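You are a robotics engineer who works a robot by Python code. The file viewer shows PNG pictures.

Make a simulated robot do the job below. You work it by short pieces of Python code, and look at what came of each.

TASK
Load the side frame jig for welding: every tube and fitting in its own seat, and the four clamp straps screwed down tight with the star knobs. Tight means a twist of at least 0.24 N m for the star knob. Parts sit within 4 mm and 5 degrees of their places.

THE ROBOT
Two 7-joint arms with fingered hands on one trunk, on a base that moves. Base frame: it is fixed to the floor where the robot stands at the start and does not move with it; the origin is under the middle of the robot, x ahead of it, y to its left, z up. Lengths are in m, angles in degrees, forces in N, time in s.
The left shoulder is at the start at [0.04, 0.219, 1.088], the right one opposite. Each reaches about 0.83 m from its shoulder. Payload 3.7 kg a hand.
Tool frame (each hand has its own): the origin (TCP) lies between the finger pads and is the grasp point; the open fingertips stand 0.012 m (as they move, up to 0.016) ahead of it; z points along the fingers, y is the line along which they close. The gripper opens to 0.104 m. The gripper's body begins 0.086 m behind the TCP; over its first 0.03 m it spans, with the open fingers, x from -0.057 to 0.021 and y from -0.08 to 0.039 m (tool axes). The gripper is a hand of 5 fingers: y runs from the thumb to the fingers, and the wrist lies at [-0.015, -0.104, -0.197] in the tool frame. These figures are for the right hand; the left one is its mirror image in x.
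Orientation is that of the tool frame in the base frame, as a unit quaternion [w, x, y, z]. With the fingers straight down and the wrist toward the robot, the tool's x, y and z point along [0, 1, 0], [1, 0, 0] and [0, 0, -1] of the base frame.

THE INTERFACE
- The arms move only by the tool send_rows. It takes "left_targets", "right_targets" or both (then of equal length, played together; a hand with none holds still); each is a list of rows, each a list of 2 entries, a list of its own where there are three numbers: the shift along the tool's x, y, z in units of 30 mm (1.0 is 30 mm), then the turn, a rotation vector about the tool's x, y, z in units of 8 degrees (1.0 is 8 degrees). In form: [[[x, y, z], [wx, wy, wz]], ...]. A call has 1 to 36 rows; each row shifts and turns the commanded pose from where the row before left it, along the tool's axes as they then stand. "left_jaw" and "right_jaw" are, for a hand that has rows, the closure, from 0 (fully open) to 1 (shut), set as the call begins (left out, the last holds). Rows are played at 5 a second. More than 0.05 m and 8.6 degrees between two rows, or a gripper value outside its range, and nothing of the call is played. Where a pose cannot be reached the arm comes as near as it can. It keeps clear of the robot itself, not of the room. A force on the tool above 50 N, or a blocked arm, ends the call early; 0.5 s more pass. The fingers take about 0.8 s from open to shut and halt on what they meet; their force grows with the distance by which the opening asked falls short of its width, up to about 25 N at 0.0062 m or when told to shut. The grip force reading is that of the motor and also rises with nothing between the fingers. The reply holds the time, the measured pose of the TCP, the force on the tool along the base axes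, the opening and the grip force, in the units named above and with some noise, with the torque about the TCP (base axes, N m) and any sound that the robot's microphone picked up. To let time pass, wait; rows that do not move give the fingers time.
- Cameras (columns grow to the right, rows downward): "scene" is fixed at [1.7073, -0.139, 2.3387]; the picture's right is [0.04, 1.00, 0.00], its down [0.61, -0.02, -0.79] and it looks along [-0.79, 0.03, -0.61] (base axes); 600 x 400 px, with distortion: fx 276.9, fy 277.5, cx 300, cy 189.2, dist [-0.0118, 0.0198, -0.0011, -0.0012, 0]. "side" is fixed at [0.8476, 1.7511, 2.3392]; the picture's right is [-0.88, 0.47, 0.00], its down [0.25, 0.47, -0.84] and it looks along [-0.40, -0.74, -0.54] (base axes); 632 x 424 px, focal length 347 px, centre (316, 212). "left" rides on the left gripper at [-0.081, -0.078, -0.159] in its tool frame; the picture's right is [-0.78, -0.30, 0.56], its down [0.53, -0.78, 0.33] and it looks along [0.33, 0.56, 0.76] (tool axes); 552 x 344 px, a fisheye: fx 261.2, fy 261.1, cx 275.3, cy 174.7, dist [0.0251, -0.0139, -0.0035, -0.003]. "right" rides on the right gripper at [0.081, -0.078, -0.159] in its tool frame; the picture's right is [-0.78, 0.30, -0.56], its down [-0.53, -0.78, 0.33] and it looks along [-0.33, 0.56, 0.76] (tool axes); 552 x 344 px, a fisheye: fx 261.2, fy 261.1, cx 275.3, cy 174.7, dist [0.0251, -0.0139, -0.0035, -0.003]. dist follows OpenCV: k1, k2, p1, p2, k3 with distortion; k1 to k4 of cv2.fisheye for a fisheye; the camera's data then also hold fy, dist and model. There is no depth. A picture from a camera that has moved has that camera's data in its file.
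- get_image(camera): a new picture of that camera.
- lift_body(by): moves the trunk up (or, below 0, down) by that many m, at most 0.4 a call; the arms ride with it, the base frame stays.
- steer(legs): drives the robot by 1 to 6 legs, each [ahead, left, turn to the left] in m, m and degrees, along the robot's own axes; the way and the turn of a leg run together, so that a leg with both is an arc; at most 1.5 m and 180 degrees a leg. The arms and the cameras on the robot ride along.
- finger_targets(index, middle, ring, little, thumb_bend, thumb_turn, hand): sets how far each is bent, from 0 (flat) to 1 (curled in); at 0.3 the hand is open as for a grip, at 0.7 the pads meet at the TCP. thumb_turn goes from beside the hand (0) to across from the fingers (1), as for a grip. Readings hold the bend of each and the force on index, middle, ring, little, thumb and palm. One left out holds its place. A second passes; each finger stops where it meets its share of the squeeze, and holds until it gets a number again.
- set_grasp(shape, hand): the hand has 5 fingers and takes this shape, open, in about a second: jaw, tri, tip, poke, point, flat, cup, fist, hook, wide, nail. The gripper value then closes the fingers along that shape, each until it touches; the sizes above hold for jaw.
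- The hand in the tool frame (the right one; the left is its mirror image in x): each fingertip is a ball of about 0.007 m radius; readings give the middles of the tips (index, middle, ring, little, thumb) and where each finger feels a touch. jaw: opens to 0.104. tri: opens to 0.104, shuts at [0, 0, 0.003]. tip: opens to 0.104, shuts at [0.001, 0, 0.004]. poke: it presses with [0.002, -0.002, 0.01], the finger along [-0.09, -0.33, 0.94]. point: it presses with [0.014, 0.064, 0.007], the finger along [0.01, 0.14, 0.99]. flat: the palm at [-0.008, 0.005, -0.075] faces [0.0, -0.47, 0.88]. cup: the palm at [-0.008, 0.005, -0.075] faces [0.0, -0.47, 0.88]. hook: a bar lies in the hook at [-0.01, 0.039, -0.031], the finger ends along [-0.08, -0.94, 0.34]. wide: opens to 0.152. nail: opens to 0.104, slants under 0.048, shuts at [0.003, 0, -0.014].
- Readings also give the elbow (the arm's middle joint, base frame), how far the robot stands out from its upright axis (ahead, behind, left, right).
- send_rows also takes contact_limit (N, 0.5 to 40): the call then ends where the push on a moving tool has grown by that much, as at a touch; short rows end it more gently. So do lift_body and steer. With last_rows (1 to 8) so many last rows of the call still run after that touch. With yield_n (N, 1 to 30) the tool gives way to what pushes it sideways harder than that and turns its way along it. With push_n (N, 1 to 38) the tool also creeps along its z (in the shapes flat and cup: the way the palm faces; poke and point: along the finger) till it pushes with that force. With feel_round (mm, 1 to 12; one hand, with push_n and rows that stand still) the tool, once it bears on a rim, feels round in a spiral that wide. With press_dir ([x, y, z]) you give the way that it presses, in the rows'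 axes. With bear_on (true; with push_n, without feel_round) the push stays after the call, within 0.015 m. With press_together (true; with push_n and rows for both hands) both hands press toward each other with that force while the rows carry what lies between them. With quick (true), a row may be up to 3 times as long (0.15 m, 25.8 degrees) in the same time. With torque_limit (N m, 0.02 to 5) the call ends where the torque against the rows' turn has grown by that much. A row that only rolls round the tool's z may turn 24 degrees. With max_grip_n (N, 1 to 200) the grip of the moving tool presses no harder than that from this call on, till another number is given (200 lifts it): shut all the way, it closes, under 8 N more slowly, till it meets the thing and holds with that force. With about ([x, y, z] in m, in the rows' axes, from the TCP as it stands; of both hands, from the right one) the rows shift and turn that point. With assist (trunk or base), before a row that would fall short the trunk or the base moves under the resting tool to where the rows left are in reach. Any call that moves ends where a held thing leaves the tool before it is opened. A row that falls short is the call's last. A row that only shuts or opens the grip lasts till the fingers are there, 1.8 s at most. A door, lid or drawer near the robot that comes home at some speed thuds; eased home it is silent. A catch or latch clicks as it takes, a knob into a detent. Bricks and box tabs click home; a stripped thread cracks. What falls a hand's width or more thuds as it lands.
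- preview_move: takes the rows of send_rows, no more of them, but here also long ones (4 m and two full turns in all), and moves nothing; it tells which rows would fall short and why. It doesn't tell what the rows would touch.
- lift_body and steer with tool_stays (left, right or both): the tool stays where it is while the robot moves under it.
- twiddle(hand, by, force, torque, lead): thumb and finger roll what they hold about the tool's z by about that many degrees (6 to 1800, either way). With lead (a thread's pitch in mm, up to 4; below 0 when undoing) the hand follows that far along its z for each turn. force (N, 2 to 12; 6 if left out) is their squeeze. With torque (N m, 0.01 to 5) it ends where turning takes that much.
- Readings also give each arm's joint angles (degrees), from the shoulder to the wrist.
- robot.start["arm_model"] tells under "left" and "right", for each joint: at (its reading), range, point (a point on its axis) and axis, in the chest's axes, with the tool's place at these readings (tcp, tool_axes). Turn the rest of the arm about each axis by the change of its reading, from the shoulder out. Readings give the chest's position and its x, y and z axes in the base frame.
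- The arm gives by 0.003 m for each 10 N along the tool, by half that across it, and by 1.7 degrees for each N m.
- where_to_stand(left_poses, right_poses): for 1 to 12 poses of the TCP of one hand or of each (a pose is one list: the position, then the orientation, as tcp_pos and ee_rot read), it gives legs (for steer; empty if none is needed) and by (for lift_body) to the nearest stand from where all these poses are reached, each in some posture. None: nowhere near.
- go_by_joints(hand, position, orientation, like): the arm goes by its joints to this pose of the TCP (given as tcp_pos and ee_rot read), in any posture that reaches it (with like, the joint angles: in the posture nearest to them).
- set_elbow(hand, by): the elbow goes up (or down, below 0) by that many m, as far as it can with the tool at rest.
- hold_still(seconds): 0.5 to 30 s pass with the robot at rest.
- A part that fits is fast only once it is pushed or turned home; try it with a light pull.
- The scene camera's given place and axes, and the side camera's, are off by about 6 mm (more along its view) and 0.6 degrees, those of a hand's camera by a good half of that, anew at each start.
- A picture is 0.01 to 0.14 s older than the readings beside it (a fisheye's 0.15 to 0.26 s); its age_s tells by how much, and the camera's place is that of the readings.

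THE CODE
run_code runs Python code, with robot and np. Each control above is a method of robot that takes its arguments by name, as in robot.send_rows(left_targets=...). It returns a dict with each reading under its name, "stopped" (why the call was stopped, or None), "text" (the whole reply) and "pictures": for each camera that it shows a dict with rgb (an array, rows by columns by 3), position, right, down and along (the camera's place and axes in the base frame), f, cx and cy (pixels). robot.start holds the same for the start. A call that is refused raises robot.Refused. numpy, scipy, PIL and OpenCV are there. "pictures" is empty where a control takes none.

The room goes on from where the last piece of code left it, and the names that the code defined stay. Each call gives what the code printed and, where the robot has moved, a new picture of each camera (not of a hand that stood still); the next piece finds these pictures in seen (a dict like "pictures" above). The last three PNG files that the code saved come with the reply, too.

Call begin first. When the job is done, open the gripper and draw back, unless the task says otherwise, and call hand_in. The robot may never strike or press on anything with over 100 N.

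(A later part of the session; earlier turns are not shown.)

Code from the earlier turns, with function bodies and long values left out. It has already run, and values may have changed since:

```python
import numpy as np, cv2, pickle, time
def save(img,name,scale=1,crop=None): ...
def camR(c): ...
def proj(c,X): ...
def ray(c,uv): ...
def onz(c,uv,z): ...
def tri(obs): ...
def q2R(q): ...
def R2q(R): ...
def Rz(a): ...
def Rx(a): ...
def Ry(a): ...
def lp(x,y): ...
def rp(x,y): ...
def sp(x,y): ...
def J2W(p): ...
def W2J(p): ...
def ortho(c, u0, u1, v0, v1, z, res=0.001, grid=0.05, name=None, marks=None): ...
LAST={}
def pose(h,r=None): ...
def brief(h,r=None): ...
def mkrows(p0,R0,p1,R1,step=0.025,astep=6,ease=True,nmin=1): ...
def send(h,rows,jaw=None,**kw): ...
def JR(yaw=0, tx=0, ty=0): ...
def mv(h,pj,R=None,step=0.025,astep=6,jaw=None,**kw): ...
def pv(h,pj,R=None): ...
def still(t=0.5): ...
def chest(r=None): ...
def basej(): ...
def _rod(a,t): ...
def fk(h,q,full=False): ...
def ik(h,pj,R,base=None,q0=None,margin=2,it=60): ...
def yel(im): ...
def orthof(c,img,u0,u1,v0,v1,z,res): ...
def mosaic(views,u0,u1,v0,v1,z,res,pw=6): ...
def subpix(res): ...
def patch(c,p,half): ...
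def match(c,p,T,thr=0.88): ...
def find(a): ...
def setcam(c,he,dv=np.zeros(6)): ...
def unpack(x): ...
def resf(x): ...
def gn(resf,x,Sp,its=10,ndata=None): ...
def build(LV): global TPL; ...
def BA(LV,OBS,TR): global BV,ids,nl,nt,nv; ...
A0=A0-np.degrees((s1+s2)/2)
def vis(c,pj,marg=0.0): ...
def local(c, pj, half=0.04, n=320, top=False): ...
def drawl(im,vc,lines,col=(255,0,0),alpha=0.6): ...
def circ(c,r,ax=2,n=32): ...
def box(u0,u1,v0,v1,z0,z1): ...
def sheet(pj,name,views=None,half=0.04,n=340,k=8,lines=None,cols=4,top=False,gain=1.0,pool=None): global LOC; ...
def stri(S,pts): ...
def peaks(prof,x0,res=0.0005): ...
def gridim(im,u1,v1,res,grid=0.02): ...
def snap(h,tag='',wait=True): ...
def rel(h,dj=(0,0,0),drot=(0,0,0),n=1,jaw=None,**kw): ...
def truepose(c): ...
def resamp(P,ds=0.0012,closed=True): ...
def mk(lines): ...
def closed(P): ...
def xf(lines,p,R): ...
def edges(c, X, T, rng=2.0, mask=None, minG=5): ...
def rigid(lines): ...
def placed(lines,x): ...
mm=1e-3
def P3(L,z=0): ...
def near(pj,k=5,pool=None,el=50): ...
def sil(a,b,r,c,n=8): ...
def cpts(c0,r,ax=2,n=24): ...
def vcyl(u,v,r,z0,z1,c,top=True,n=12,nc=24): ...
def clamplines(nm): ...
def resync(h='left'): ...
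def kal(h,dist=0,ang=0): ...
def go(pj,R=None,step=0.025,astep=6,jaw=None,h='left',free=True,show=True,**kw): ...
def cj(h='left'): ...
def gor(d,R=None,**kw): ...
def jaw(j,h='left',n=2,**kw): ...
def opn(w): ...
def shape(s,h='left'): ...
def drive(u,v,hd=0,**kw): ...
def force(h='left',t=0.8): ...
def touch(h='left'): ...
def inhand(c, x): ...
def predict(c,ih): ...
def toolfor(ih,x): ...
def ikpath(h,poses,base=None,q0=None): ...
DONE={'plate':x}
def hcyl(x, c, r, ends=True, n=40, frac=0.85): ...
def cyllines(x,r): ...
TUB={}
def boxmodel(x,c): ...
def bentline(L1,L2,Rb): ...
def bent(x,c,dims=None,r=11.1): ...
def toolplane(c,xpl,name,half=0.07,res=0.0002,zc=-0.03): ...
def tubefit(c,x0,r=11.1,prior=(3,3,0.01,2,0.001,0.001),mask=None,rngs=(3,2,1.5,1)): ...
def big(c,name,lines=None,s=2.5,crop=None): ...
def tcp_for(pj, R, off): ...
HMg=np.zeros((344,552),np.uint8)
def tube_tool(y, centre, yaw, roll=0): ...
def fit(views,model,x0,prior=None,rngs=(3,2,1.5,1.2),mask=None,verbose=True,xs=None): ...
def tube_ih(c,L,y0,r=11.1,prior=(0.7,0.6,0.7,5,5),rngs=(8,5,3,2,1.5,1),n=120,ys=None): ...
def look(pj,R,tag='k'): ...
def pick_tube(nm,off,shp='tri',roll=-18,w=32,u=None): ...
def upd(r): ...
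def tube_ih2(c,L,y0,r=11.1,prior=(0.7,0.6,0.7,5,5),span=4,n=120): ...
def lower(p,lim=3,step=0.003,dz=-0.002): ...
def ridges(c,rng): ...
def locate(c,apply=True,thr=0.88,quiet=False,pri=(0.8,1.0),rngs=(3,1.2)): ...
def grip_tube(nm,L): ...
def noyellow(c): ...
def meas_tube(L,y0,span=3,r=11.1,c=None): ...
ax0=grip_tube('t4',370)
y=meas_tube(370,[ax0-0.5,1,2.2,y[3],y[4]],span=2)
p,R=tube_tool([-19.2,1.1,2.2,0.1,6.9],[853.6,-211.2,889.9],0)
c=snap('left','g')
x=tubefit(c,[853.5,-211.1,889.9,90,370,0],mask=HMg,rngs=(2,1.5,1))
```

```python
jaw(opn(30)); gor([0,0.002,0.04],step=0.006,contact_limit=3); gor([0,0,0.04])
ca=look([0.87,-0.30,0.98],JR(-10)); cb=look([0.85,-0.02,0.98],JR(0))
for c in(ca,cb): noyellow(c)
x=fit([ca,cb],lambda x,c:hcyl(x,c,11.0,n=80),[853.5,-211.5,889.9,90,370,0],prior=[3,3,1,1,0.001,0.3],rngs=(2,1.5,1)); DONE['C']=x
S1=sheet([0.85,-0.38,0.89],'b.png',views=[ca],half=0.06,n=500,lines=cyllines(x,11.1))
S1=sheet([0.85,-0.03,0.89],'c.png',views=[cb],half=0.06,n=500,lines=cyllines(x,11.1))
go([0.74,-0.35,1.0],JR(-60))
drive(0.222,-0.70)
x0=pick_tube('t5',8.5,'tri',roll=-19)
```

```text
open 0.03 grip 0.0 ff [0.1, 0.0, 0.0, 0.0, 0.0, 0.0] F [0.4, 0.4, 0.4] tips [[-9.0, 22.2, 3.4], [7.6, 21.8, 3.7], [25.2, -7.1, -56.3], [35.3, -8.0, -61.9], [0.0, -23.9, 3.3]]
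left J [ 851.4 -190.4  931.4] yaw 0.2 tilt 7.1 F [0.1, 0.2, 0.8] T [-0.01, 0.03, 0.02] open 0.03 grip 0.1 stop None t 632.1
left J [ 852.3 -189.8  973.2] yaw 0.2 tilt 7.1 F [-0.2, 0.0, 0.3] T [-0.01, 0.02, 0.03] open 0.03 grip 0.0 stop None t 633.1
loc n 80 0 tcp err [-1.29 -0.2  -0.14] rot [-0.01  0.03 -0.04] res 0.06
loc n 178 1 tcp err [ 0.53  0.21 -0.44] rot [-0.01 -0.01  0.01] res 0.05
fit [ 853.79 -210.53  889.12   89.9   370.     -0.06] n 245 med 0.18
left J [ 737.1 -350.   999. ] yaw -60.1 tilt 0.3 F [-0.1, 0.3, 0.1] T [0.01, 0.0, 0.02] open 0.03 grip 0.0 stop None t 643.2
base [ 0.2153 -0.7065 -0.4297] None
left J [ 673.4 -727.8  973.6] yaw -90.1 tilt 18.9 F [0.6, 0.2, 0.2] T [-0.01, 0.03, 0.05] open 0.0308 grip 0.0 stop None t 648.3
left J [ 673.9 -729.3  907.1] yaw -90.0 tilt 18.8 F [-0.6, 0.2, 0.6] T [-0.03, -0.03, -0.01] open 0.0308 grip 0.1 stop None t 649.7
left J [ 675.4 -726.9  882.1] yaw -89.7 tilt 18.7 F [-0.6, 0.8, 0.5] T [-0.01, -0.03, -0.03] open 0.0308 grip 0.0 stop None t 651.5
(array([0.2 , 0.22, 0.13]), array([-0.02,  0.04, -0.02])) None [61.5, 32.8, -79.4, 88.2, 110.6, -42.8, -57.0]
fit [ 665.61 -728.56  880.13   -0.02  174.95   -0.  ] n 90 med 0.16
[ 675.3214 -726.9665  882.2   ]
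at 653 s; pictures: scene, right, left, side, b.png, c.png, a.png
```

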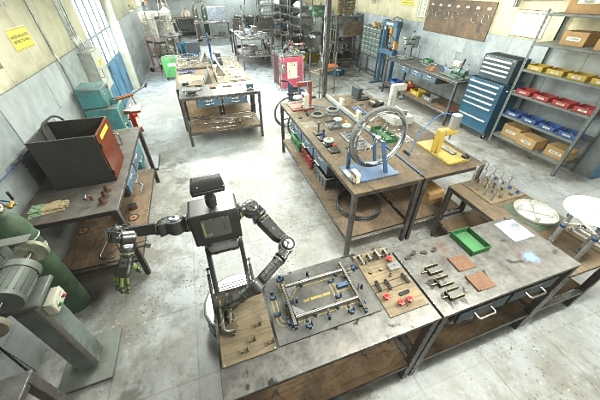

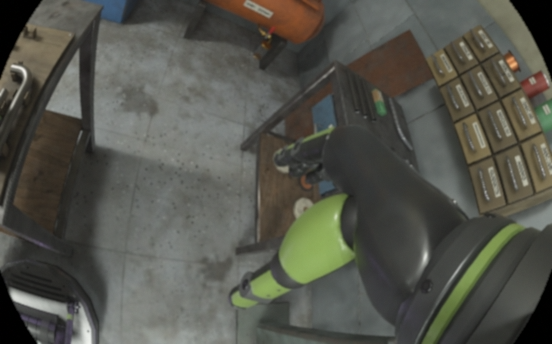

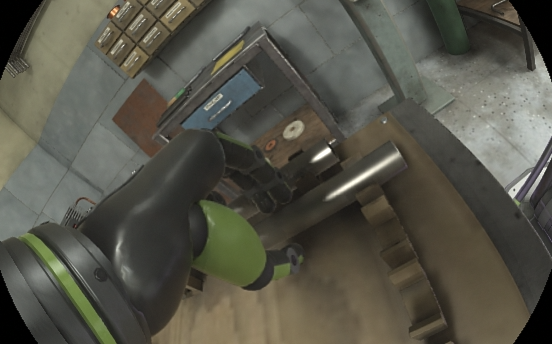

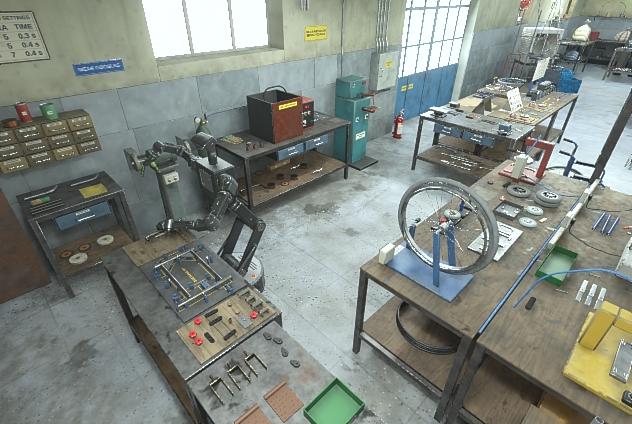

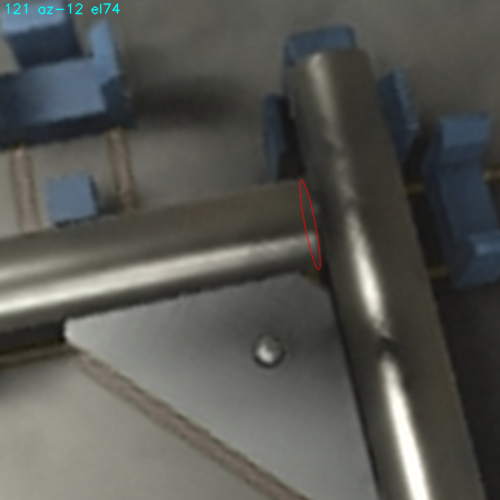

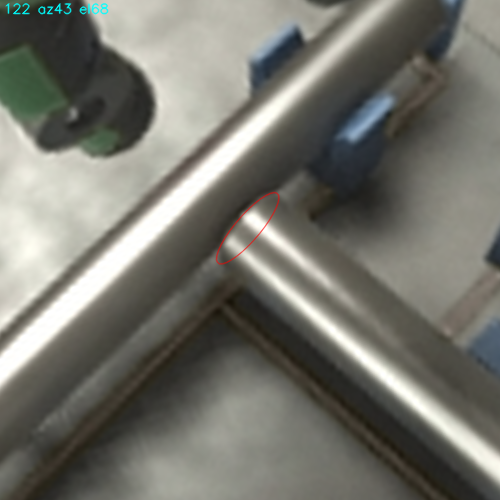

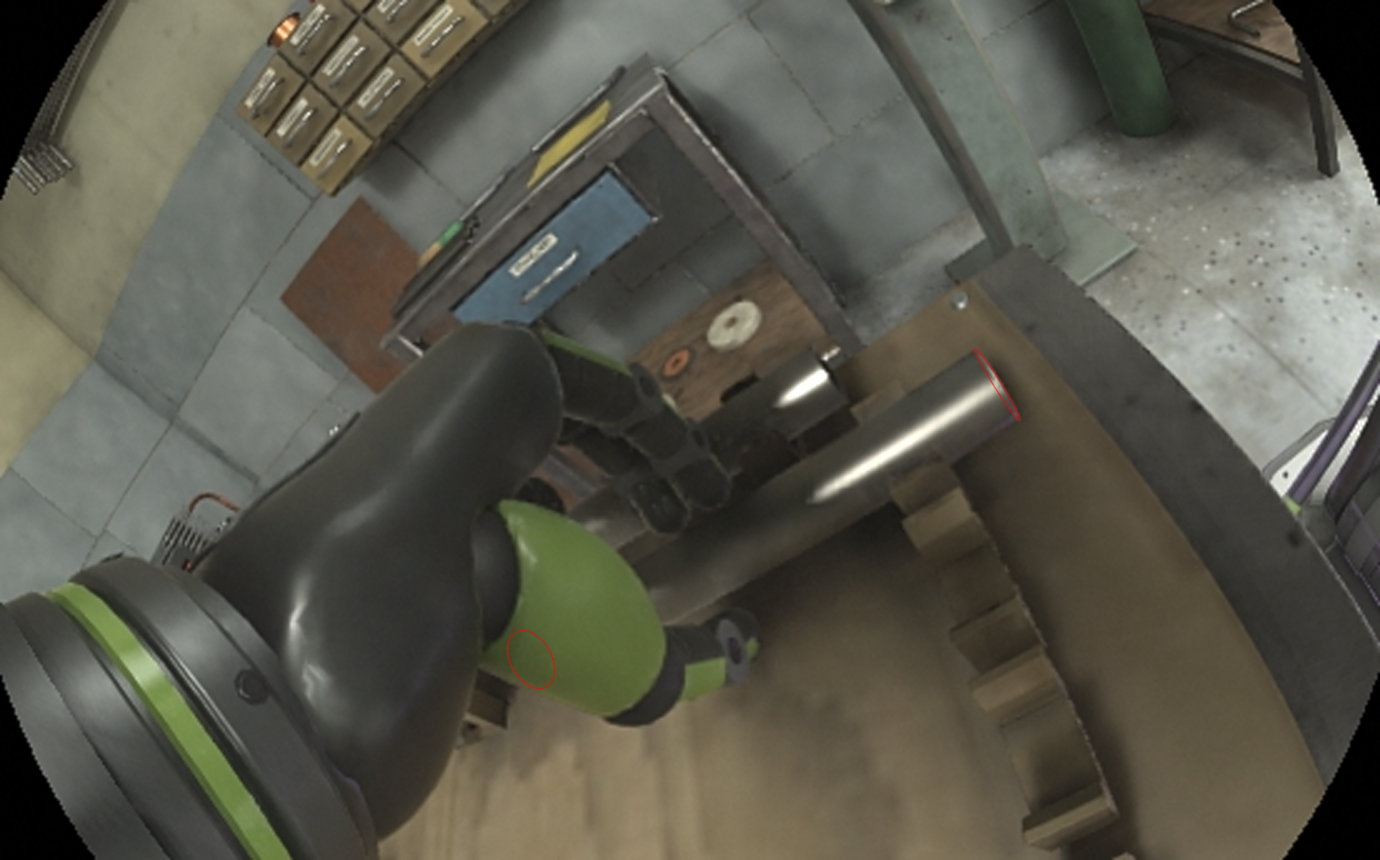

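```python
ax0=grip_tube('t5',175)
go([0.74,-0.55,0.985],JR(-90),step=0.015,astep=3)
drive(0.225,-0.25)
y=np.array([ax0,0.3,2,0,1.0]); p,R=tube_tool(y,[753.8,-118.7,889.9],-90,15)
go([p[0],p[1],0.975],R); go(p+[0,0,0.03],R,step=0.01,contact_limit=4); print(LAST['left_joint angles'])
c=snap('left','g'); locate(c); noyellow(c); print(touch())
y,xx_=tube_ih2(c,175,y,prior=(1.0,0.6,0.7,4,1.0),span=2); print(np.round(xx_,1)); big(c,'a.png',cyllines(xx_,11.1)+[[q] for q in hcyl(xx_,c,11.1)[0]])
```

```text
open 0.0254 grip 0.1 ff [0.0, 0.1, 0.0, 0.0, 0.0, 0.2] F [0.6, 0.8, 0.4] tips [[-7.4, 19.7, 3.8], [9.1, 19.6, 3.9], [25.0, -6.4, -56.2], [36.0, -8.6, -62.0], [0.0, -19.9, 3.1]]
open 0.0148 grip 25.2 ff [12.3, 11.9, 0.1, 0.0, 23.9, 0.0] F [0.3, -0.3, 0.1] tips [[-8.6, 15.0, 4.2], [7.6, 15.1, 2.9], [25.0, -7.2, -62.4], [36.0, -7.4, -67.4], [-0.1, -15.3, 3.4]]
[[-0.0087, 0.0109, 0.0033], [0.0072, 0.0108, 0.0024], None, None, [0.0001, -0.0105, 0.0021]] (array([ 0.29, -0.39, -0.08]), array([-0.01, -0.03,  0.04]))
fit [ 665.65 -729.14  880.13   -0.28  174.95   -0.  ] n 87 med 0.17
[-9.8914  0.0942  0.9124] [-10.0223  -0.3933   0.7462]
left J [ 674.8 -728.1  901. ] yaw -90.0 tilt 18.8 F [0.7, 0.1, -0.4] T [0.02, -0.02, 0.02] open 0.0147 grip 24.4 stop None t 658.4
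(array([ 0.41, -0.12, -1.3 ]), array([-0.01, -0.01,  0.02])) [[-0.0093, 0.0111, 0.0026], [0.0074, 0.0112, 0.0031], None, None, [-0.0003, -0.0115, 0.0015]]
left J [ 673.7 -727.   971.8] yaw -89.9 tilt 18.7 F [0.1, 0.1, -1.7] T [0.02, 0.0, -0.03] open 0.0147 grip 24.4 stop None t 660.8
left J [ 740.  -549.2  983.1] yaw -89.8 tilt 0.1 F [-1.0, -0.4, -2.0] T [0.02, 0.02, -0.02] open 0.0147 grip 25.3 stop None t 664.2
base [ 0.224  -0.2482  0.8703] None
left J [ 764.1 -119.1  974.5] yaw -89.7 tilt 15.0 F [0.0, 0.2, -1.0] T [0.03, 0.04, -0.03] open 0.0148 grip 25.1 stop None t 669.0
left J [ 763.8 -119.7  920.9] yaw -90.3 tilt 15.0 F [0.1, 0.0, -1.9] T [0.03, -0.01, -0.02] open 0.0145 grip 25.1 stop None t 671.7
[80.6, 27.9, -86.8, 68.6, 100.7, -72.7, -53.4]
loc n 154 3 tcp err [-1.07 -0.2   0.6 ] rot [-0.02  0.01 -0.06] res 0.04
[[-0.0092, 0.0096, 0.0023], [0.008, 0.0098, 0.0016], None, None, [0.0003, -0.0102, 0.0025]]
fit [-8.99 -1.16  2.95  1.24  1.04] n 129 med 0.19
[ 753.9 -118.5  920.9   -1.6  175.    -0. ]
at 672 s; pictures: scene, right, left, side, a.png
```

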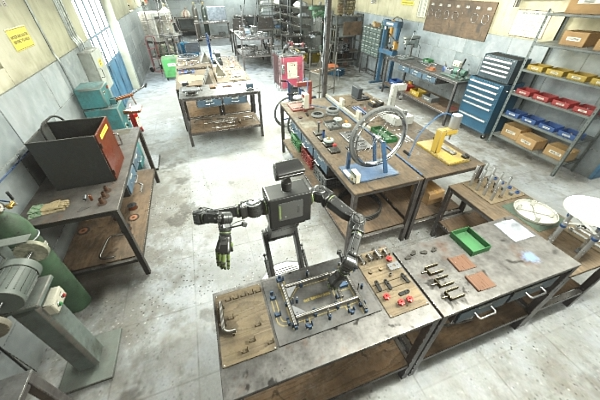

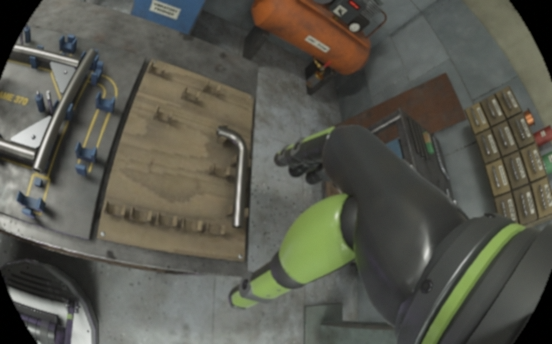

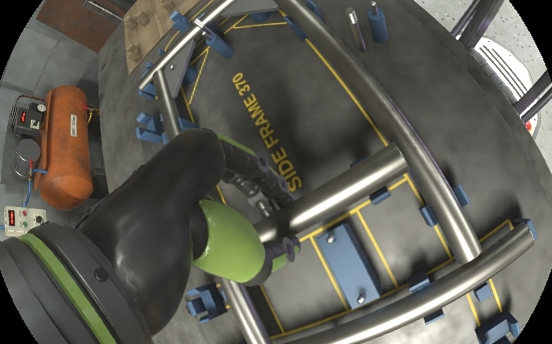

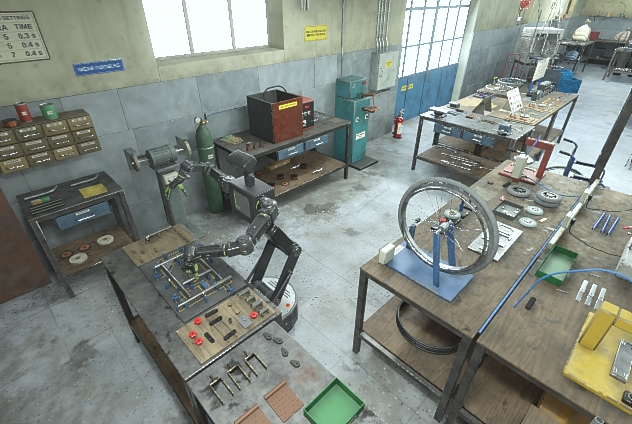

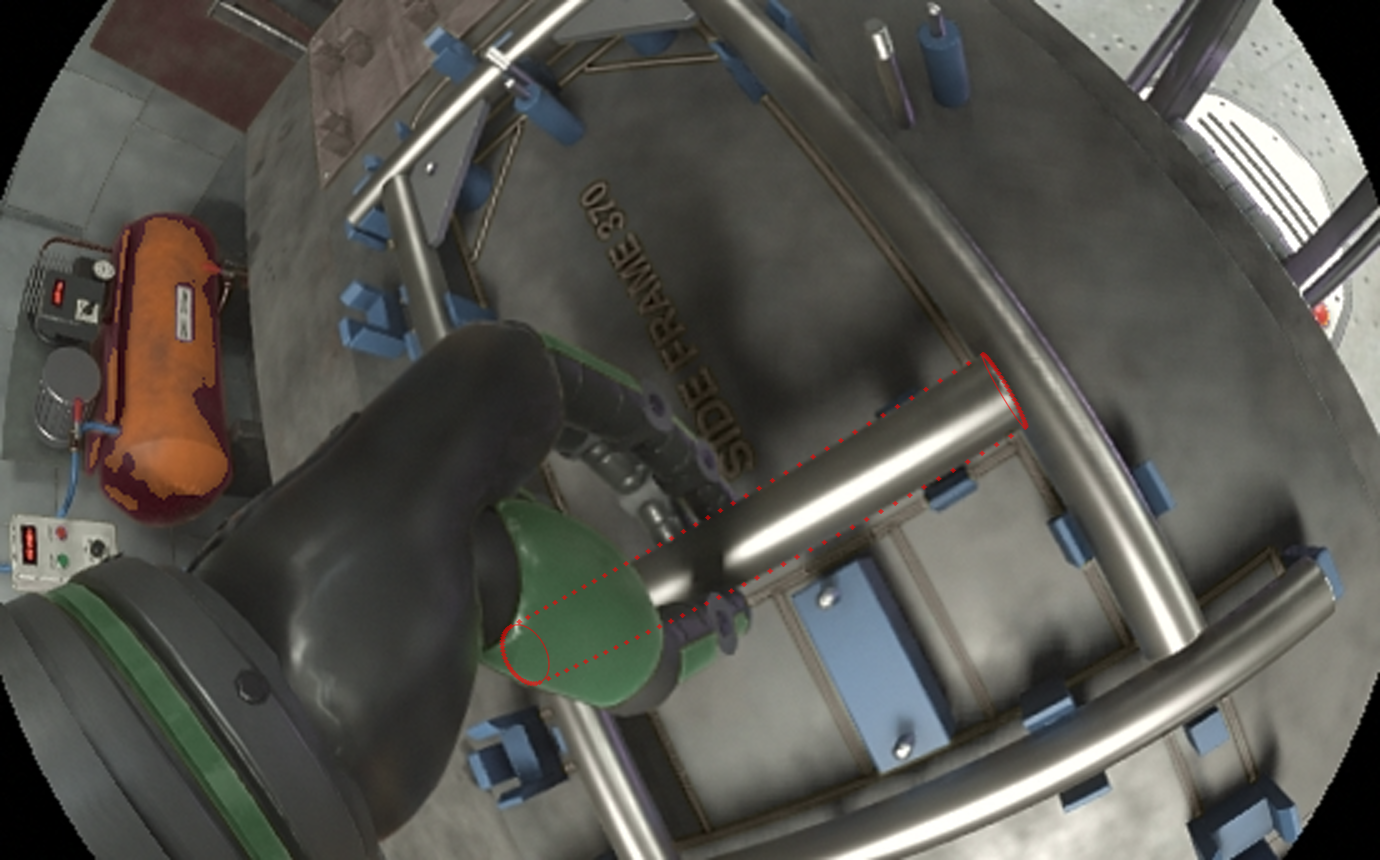

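```python
p,R=tube_tool([-9.2,-0.6,2.3,1.0,1.0],[753.8,-118.7,889.9],-90,15); print(p)
go(p+[0,0,0.016],R,step=0.004,astep=1,contact_limit=3); print(force())
lower(p,lim=4,step=0.002)
c=snap('left','g'); locate(c); print(W2J(truepose(c)[0])*1e3); noyellow(c)
x=tubefit(c,[753.8,-118.7,889.9,0,175,0],mask=HMg,rngs=(2,1.5,1))
big(c,'a.png',cyllines(x,11.1)+[[q] for q in hcyl(x,c,11.1)[0]])
```

```text
[ 0.7631 -0.1199  0.892 ]
left J [ 762.7 -120.8  907.7] yaw -89.2 tilt 15.0 F [0.4, 0.5, -1.6] T [-0.02, -0.04, 0.01] open 0.0145 grip 25.3 stop None t 673.8
(array([ 0.23,  0.16, -1.15]), array([ 0.02, -0.06, -0.01]))
left J [ 762.5 -119.3  891.4] yaw -89.2 tilt 15.1 F [-0.2, -0.2, -0.9] T [0.03, -0.01, -0.02] open 0.0145 grip 25.1 stop None t 677.1
(array([-0.15,  0.18, -1.07]), array([ 0.  , -0.02,  0.  ])) [[-0.009, 0.0095, 0.0032], [0.0068, 0.011, 0.002], None, None, [0.0, -0.0106, 0.0016]]
loc n 134 3 tcp err [ 0.24 -0.15  1.15] rot [-0.02 -0.02 -0.06] res 0.04
[ 762.793  -119.4047  892.7498]
fit [ 752.93 -119.36  889.9    -0.01  175.     -0.  ] n 96 med 0.14
at 678 s; pictures: scene, left, side, a.png
```

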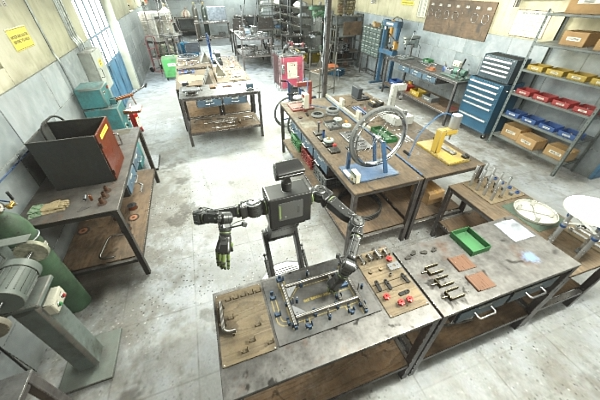

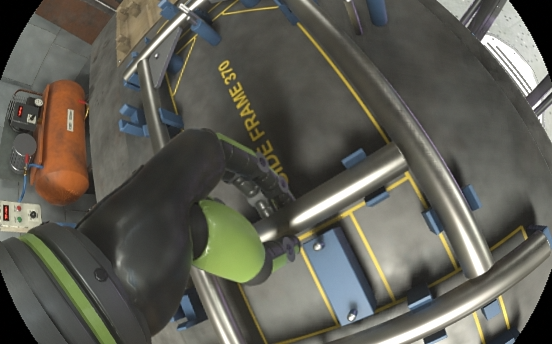

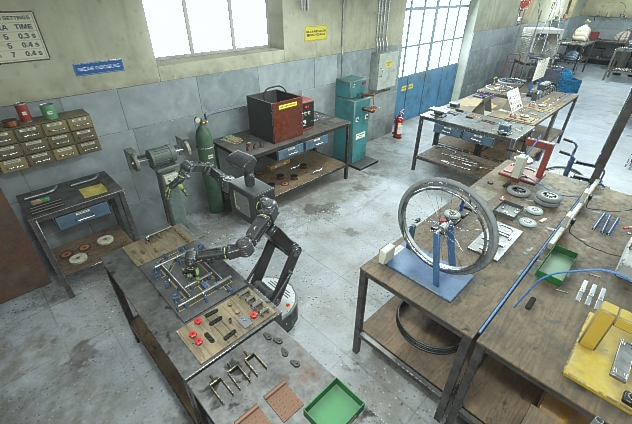

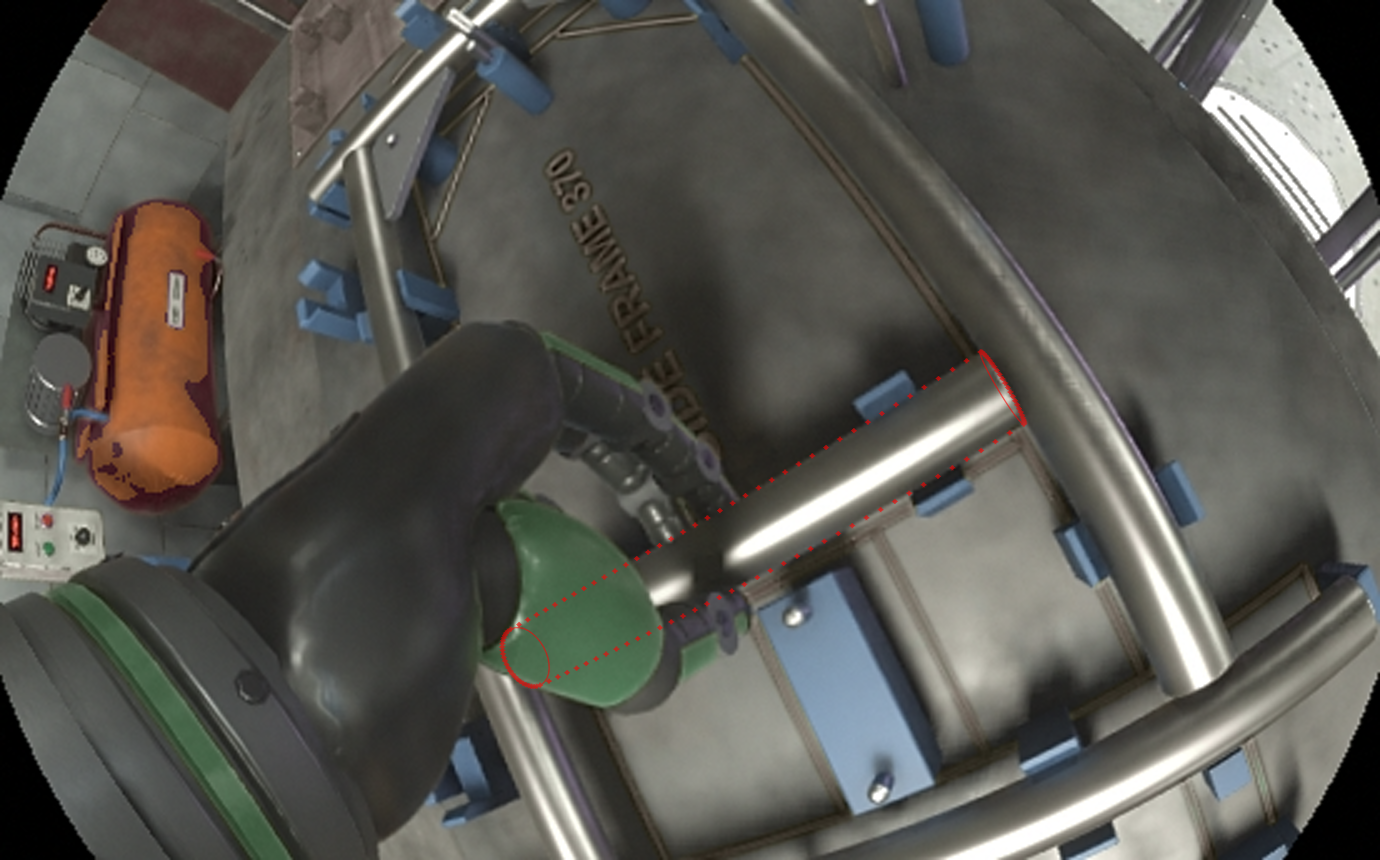

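```python
gor([0.0005,0.0003,-0.002],step=0.002,contact_limit=3,free=False); print(force())
jaw(opn(30)); gor([0,0,0.035],step=0.006,contact_limit=3); gor([0,0,0.04])
ca=look([0.72,-0.08,0.98],JR(-30)); cb=look([0.85,-0.10,0.98],JR(-10))
for c in(ca,cb): noyellow(c)
x=fit([ca,cb],lambda x,c:hcyl(x,c,11.0,n=60),[753.5,-118.7,889.9,0,175,0],prior=[3,3,1,1,0.001,0.3],rngs=(2,1.5,1)); DONE['E']=x
S1=sheet([0.753,-0.118,0.89],'b.png',views=[ca,cb],half=0.12,n=600,lines=cyllines(x,11.1))
go([0.72,-0.2,1.0],JR(-60))
drive(0.222,-0.74)
tb=TUB['t6']; pg=np.array([tb[0]-102,tb[1]+0.2,882.3])*mm
go(pg+[0,0,0.09],JR(-90),jaw=opn(31)); go(pg+[0,0,0.026]); go(pg,step=0.005,contact_limit=4); print(force(),touch())
c0=snap('left','g'); DIM=(190,60,36)
x0=fit([c0],lambda x,c:bent(x,c,DIM),[tb[0]-0.3,tb[1],880.1,-0.1],prior=[3,3,0.01,1],mask=HMg,rngs=(2,1.5,1)); print(W2J(truepose(c0)[0])*1e3)
big(c0,'a.png',[[q] for q in bent(x0,c0,DIM)[0]])
```

```text
left J [ 763.2 -118.9  890.4] yaw -89.3 tilt 15.0 F [-0.7, -0.4, 1.1] T [0.01, 0.01, -0.03] open 0.0145 grip 25.1 stop None t 679.0
(array([-0.12, -0.23,  1.97]), array([ 0.04,  0.01, -0.02]))
open 0.0304 grip 0.0 ff [0.1, 0.0, 0.0, 0.0, 0.0, 0.0] F [0.8, 0.4, -0.1] tips [[-9.0, 21.8, 3.6], [9.5, 22.0, 4.1], [25.1, -6.7, -56.0], [37.2, -8.7, -62.9], [0.1, -23.0, 3.5]]
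left J [ 764.1 -119.2  922.8] yaw -89.2 tilt 15.1 F [-0.6, 0.0, -0.7] T [0.03, 0.01, 0.0] open 0.0309 grip 0.1 stop None t 683.3
left J [ 762.3 -121.1  963.1] yaw -89.2 tilt 15.0 F [0.5, 0.3, 0.0] T [0.0, 0.01, 0.02] open 0.0304 grip 0.0 stop None t 684.1
loc n 43 5 tcp err [ 0.67 -0.19 -0.37] rot [-0.   -0.01  0.01] res 0.03
loc n 49 5 tcp err [-0.24  0.54  1.03] rot [0.   0.01 0.03] res 0.05
fit [ 753.   -118.78  891.62    0.    175.     -0.04] n 224 med 0.24
left J [ 717.9 -200.1 1000.1] yaw -60.0 tilt 0.3 F [-0.4, -0.2, -0.4] T [-0.01, -0.01, -0.01] open 0.0308 grip 0.1 stop None t 692.7
base [ 0.2152 -0.7425 -0.3297] None
left J [ 707.1 -772.8  972. ] yaw -89.9 tilt 0.3 F [0.3, 0.5, 0.3] T [0.04, -0.04, -0.01] open 0.0314 grip 0.0 stop None t 698.0
left J [ 705.2 -773.7  907.4] yaw -89.8 tilt 0.2 F [0.1, -0.4, 0.4] T [-0.02, 0.01, -0.03] open 0.0314 grip 0.0 stop None t 700.2
left J [ 705.5 -773.7  883.8] yaw -89.8 tilt 0.3 F [-1.5, 0.8, -0.3] T [0.02, 0.0, -0.01] open 0.0314 grip 0.0 stop None t 701.9
(array([-0.06, -0.2 , -0.13]), array([0.03, 0.02, 0.01])) None
fit [ 807.99 -773.1   880.1    -0.12] n 76 med 0.24
[ 705.3817 -773.9064  884.1   ]
at 703 s; pictures: scene, right, left, side, b.png, a.png
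```

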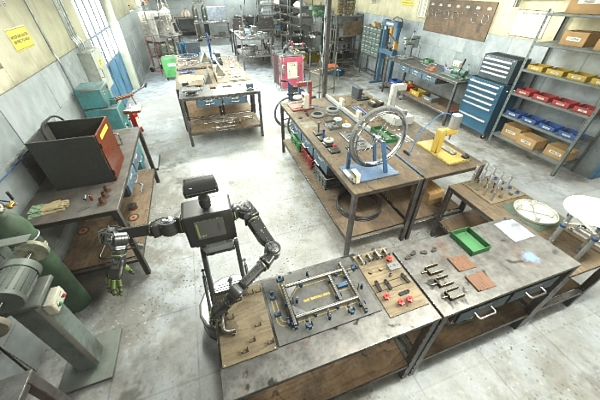

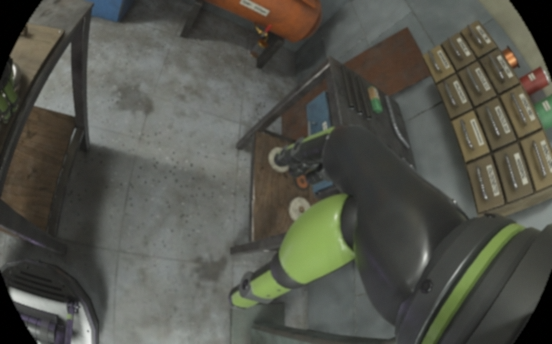

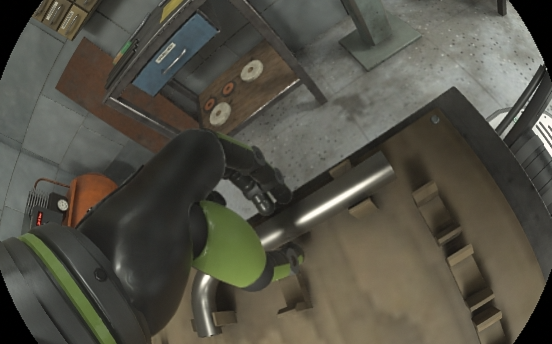

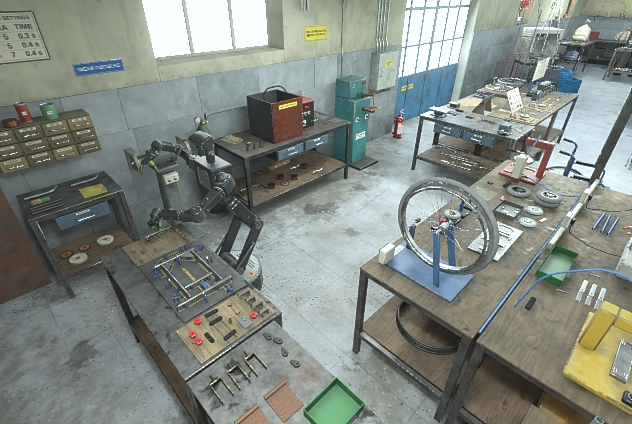

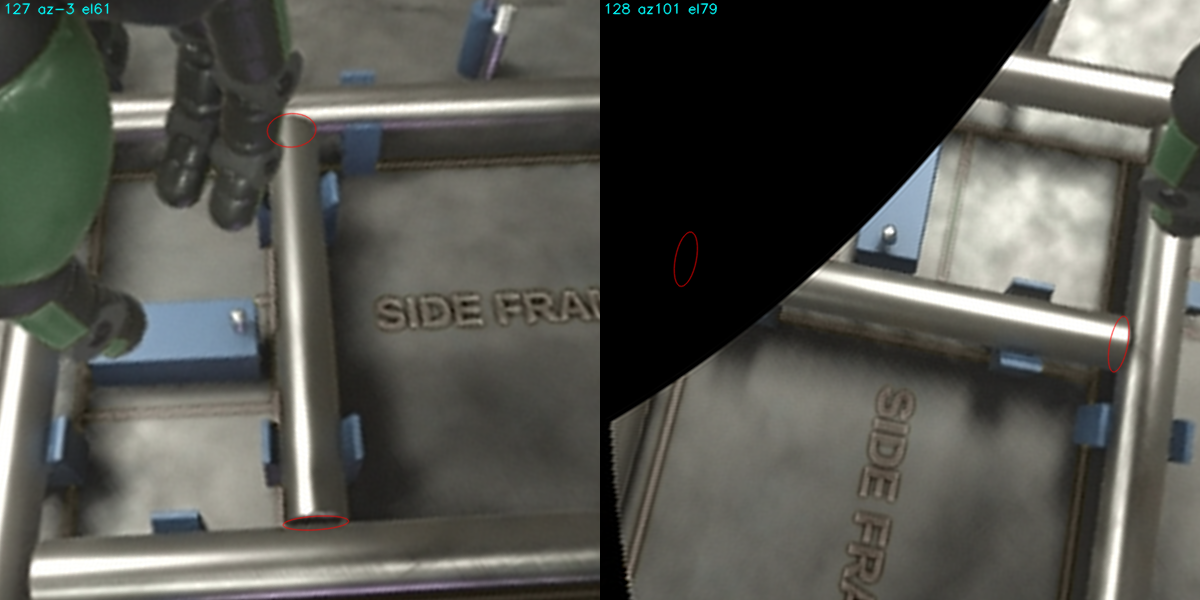

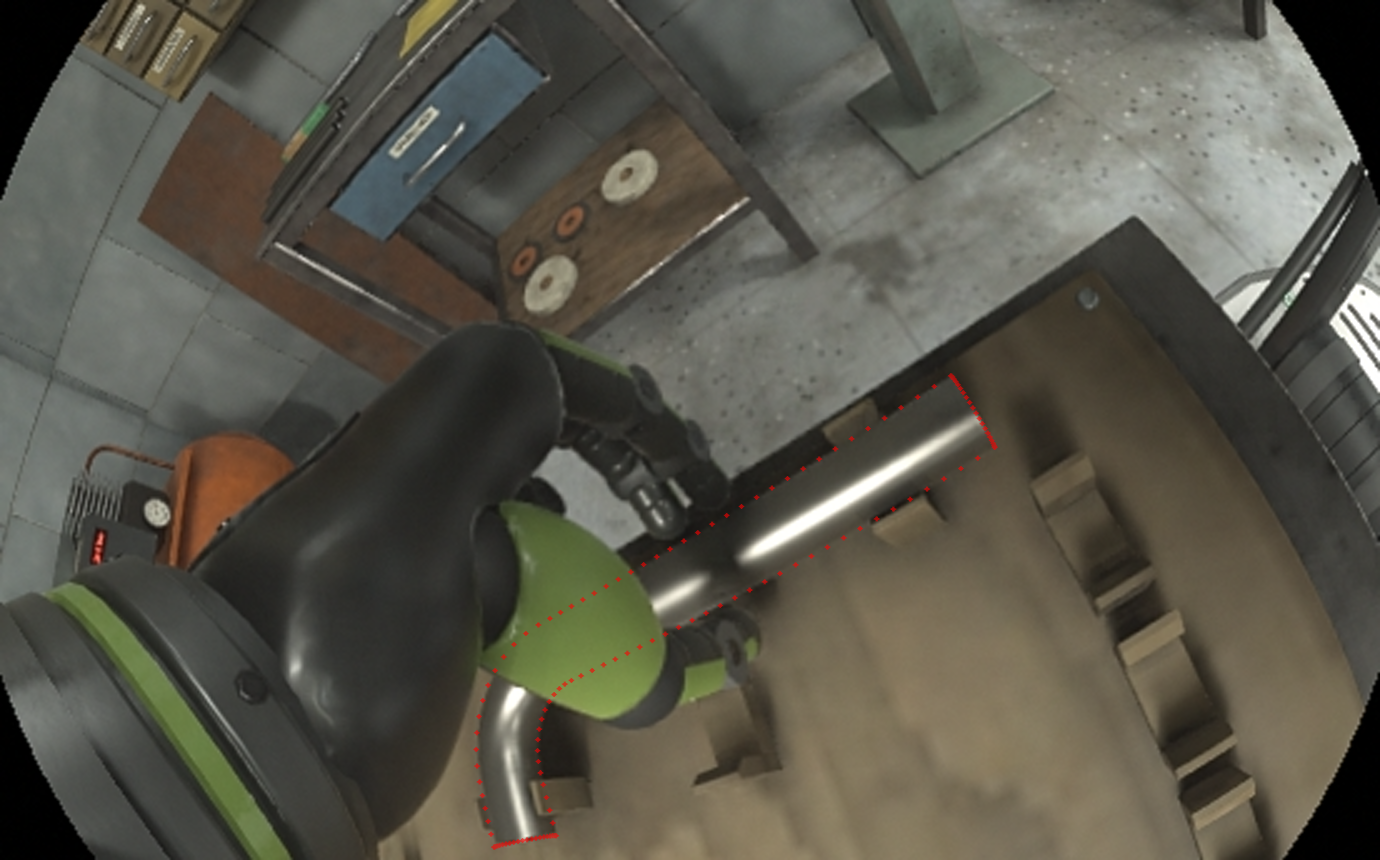

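```python
gor([0,0.0005,-0.0015],step=0.002,contact_limit=4)
jaw(opn(27)); r=jaw(1.0,max_grip_n=200); print(touch(),force())
c1=snap('left','g'); x1=fit([c1],lambda x,c:bent(x,c,DIM),x0,prior=[3,3,0.01,1],mask=HMg,rngs=(2,1.5,1)); ih=inhand(c1,x1); print(ih[0]*1e3)
gx=-ih[0][0]*1e3
def bent_ih(c,y0,ys=None,rngs=(4,3,2,1.5,1),prior=(1.0,0.6,0.7,4,6,6)):
    # y: shift of the gripped point in the tool (mm), turns about tool z, y, x
    tp,tR=truepose(c); Rj=Rz(A0).T@tR; pj=W2J(tp); F=np.diag([1,-1,-1.])
    def toih(y):
        Q=Rz(y[3])@Ry(y[4])@Rx(y[5])@F; return (np.array(y[:3])+Q@np.array([-gx,0,0]))*mm,Q
    y=fit([c],lambda y,c:bent(predict(c,toih(y)),c,DIM,10.95),y0,prior=list(prior),rngs=rngs,mask=HMg,xs=ys)
    return y,toih(y)
gor([0,0,0.02],step=0.004); print(force(),touch())
gor([0,0,0.07],step=0.015)
go([0.75,-0.4807,0.97],JR(-90),step=0.02); go([0.75,-0.4807,0.945],step=0.01)
c=snap('left','g'); locate(c); noyellow(c); print(touch())
y,ih=bent_ih(c,[0,0,2,0,-4,0],rngs=(6,4,3,2,1.5,1)); xp=predict(c,ih); print(xp)
big(c,'a.png',[[q] for q in bent(xp,c,DIM)[0]])
```

```text
left J [ 705.1 -773.5  882.6] yaw -89.8 tilt 0.2 F [0.2, 0.4, -0.6] T [0.02, -0.01, 0.0] open 0.0314 grip 0.0 stop None t 703.7
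open 0.0267 grip 0.0 ff [0.1, 0.1, 0.0, 0.0, 0.1, 0.0] F [0.1, -0.6, 0.7] tips [[-7.7, 19.4, 3.9], [8.7, 21.7, 4.4], [25.3, -7.8, -54.4], [35.5, -8.0, -60.8], [0.7, -22.1, 3.1]]
open 0.0151 grip 25.2 ff [12.9, 11.4, 0.0, 0.0, 22.7, 0.1] F [0.5, -1.5, -0.3] tips [[-9.5, 13.4, 4.7], [9.4, 15.2, 4.9], [25.8, -6.9, -59.3], [35.7, -8.2, -64.7], [0.2, -16.1, 2.6]]
[[-0.0086, 0.0096, 0.0041], [0.0091, 0.0106, 0.004], None, None, [0.0007, -0.0124, 0.0031]] (array([ 0.23, -0.12,  0.59]), array([-0.  ,  0.03,  0.04]))
fit [ 808.2  -773.23  880.1    -0.13] n 72 med 0.25
[102.6127   0.4219   2.3863]
left J [ 705.7 -773.6  902.4] yaw -90.2 tilt 0.3 F [1.2, 0.5, -2.0] T [0.0, 0.05, 0.02] open 0.0136 grip 25.2 stop None t 708.8
(array([ 0.01,  0.21, -1.34]), array([-0.01,  0.01, -0.01])) [[-0.0087, 0.0097, 0.0039], [0.0078, 0.0101, 0.0044], None, None, [0.0003, -0.0119, 0.0029]]
left J [ 704.2 -770.6  971. ] yaw -90.2 tilt 0.3 F [-0.2, -0.1, -2.3] T [-0.01, 0.02, 0.01] open 0.0142 grip 25.2 stop None t 711.2
left J [ 749.5 -483.6  970.4] yaw -90.0 tilt 0.1 F [-0.1, 0.7, -1.8] T [-0.01, 0.06, 0.01] open 0.0134 grip 24.7 stop None t 715.3
left J [ 750.3 -481.7  944.9] yaw -90.0 tilt 0.1 F [-0.4, -1.6, -2.9] T [-0.03, 0.05, -0.01] open 0.0138 grip 25.0 stop None t 716.6
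loc n 99 0 tcp err [ 0.24 -0.16  0.1 ] rot [-0.   -0.01 -0.01] res 0.04
[[-0.0088, 0.0103, 0.0045], [0.0102, 0.0099, 0.0036], None, None, [0.0001, -0.0119, 0.0034]]
fit [ 2.38 -0.86  2.86  1.01 -3.39  0.17] n 80 med 0.3
[ 855.1622 -482.5208  936.4843   -1.0817    0.2117    3.267 ]
at 717 s; pictures: scene, left, side, a.png
```

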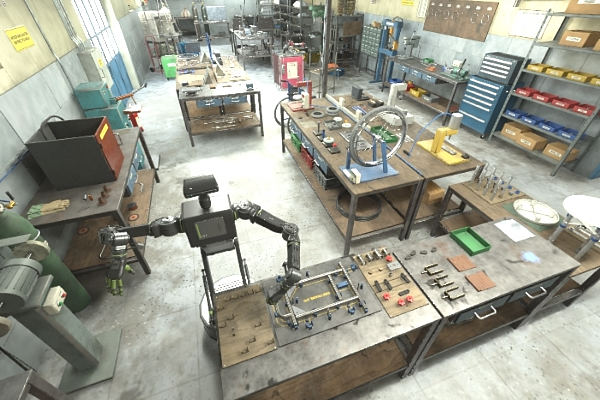

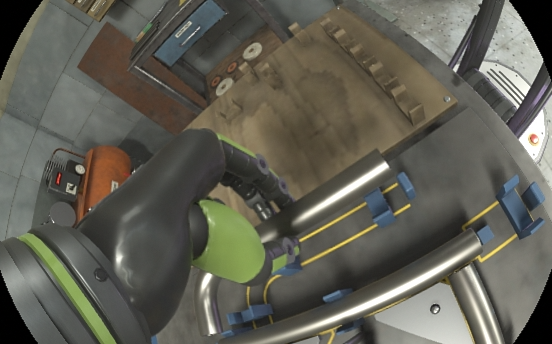

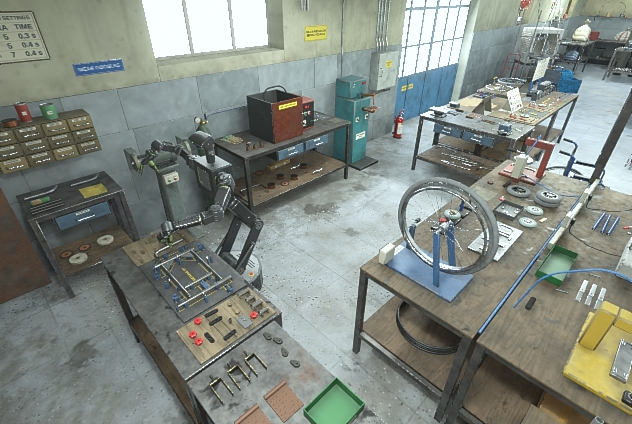

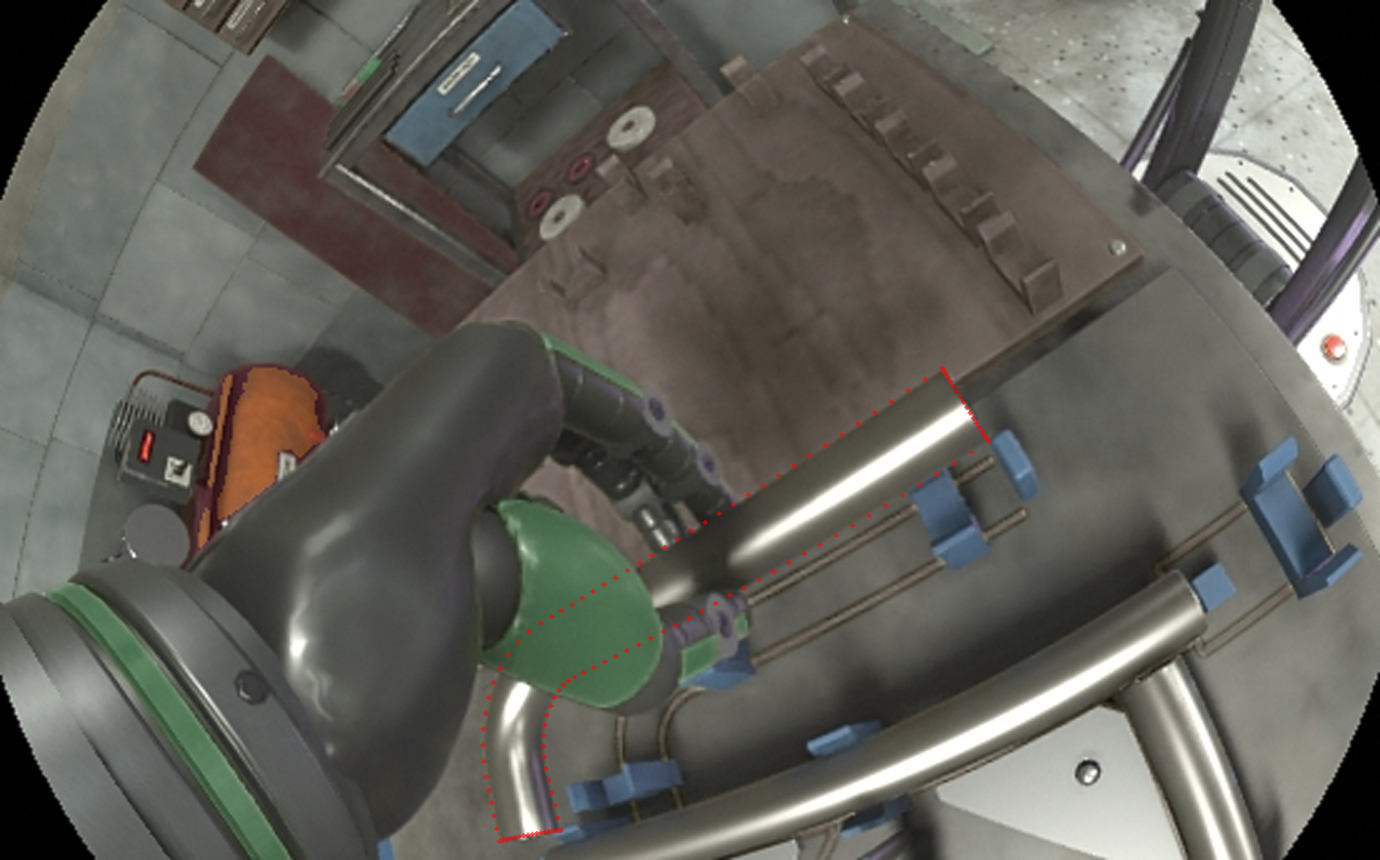

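```python
TG=[853.8,-481.1,889.9,0]
p,R=toolfor(ih,TG); print(p)
go(p+[0,0,0.04],R,step=0.006,astep=1.2); go(p+[0,0,0.024],step=0.005,contact_limit=3)
c=snap('left','g'); locate(c); noyellow(c)
y,ih=bent_ih(c,[1.5,-0.8,2.8,1,-3.3,0],ys=y,rngs=(3,2,1.5,1)); xp=predict(c,ih); print(xp)
p,R=toolfor(ih,TG); print(p)
go(p+[0,0,0.014],R,step=0.004,astep=1,contact_limit=3); print(force())
lower(p,lim=4,step=0.002)
c=snap('left','g'); locate(c); noyellow(c); print(W2J(truepose(c)[0])*1e3)
x=fit([c],lambda x,c:bent(x,c,DIM),TG,prior=[3,3,0.01,1],mask=HMg,rngs=(2,1.5,1))
big(c,'a.png',[[q] for q in bent(x,c,DIM)[0]])
```

```text
[ 0.7487 -0.482   0.8926]
left J [ 749.8 -481.2  931.6] yaw -89.1 tilt 3.3 F [0.2, 0.9, -2.5] T [0.0, 0.03, 0.02] open 0.0138 grip 25.3 stop None t 718.6
left J [ 750.1 -482.1  915.7] yaw -89.2 tilt 3.2 F [-0.1, -0.7, -2.1] T [-0.03, 0.04, -0.03] open 0.0138 grip 25.1 stop None t 720.1
loc n 64 0 tcp err [ 0.01  0.42 -0.33] rot [0.01 0.02 0.03] res 0.05
fit [ 1.85 -0.23  2.51  0.41 -3.53  1.92] n 64 med 0.28
[ 854.6676 -480.7922  912.1576    0.3599    1.6872    0.3499]
[ 0.7492 -0.4813  0.8923]
left J [ 749.4 -481.2  906.3] yaw -89.5 tilt 4.1 F [0.0, -0.2, -1.0] T [-0.01, 0.03, 0.0] open 0.0143 grip 25.2 stop None t 722.0
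(array([ 0.06,  0.17, -1.77]), array([-0.02,  0.03,  0.  ]))
STOPPED: stopped in row 11 (left hand): the force on the tool changed by as much as was asked; the commanded pose now lies on the row's line, as far along as the tool got
left J [ 750.5 -482.3  893.4] yaw -89.6 tilt 4.2 F [0.1, 0.9, 1.4] T [0.01, -0.02, 0.07] open 0.0129 grip 25.0 stop stopped in row 11 (left hand): the force on the tool changed by as much as was asked; the commanded pose now lies on the row's line, as far along as the tool got t 725.7
(array([ 0.7 , -0.26,  0.62]), array([-0.01,  0.  ,  0.05])) [[-0.0111, 0.0096, 0.0041], [0.008, 0.0102, 0.0032], None, None, [-0.0008, -0.0117, 0.0027]]
loc n 58 0 tcp err [-0.03  1.3   0.27] rot [ 0.02  0.01 -0.  ] res 0.04
[ 750.2993 -481.0019  893.6725]
fit [ 854.14 -481.52  889.9    -0.39] n 75 med 0.22
at 727 s; pictures: scene, left, side, a.png
```

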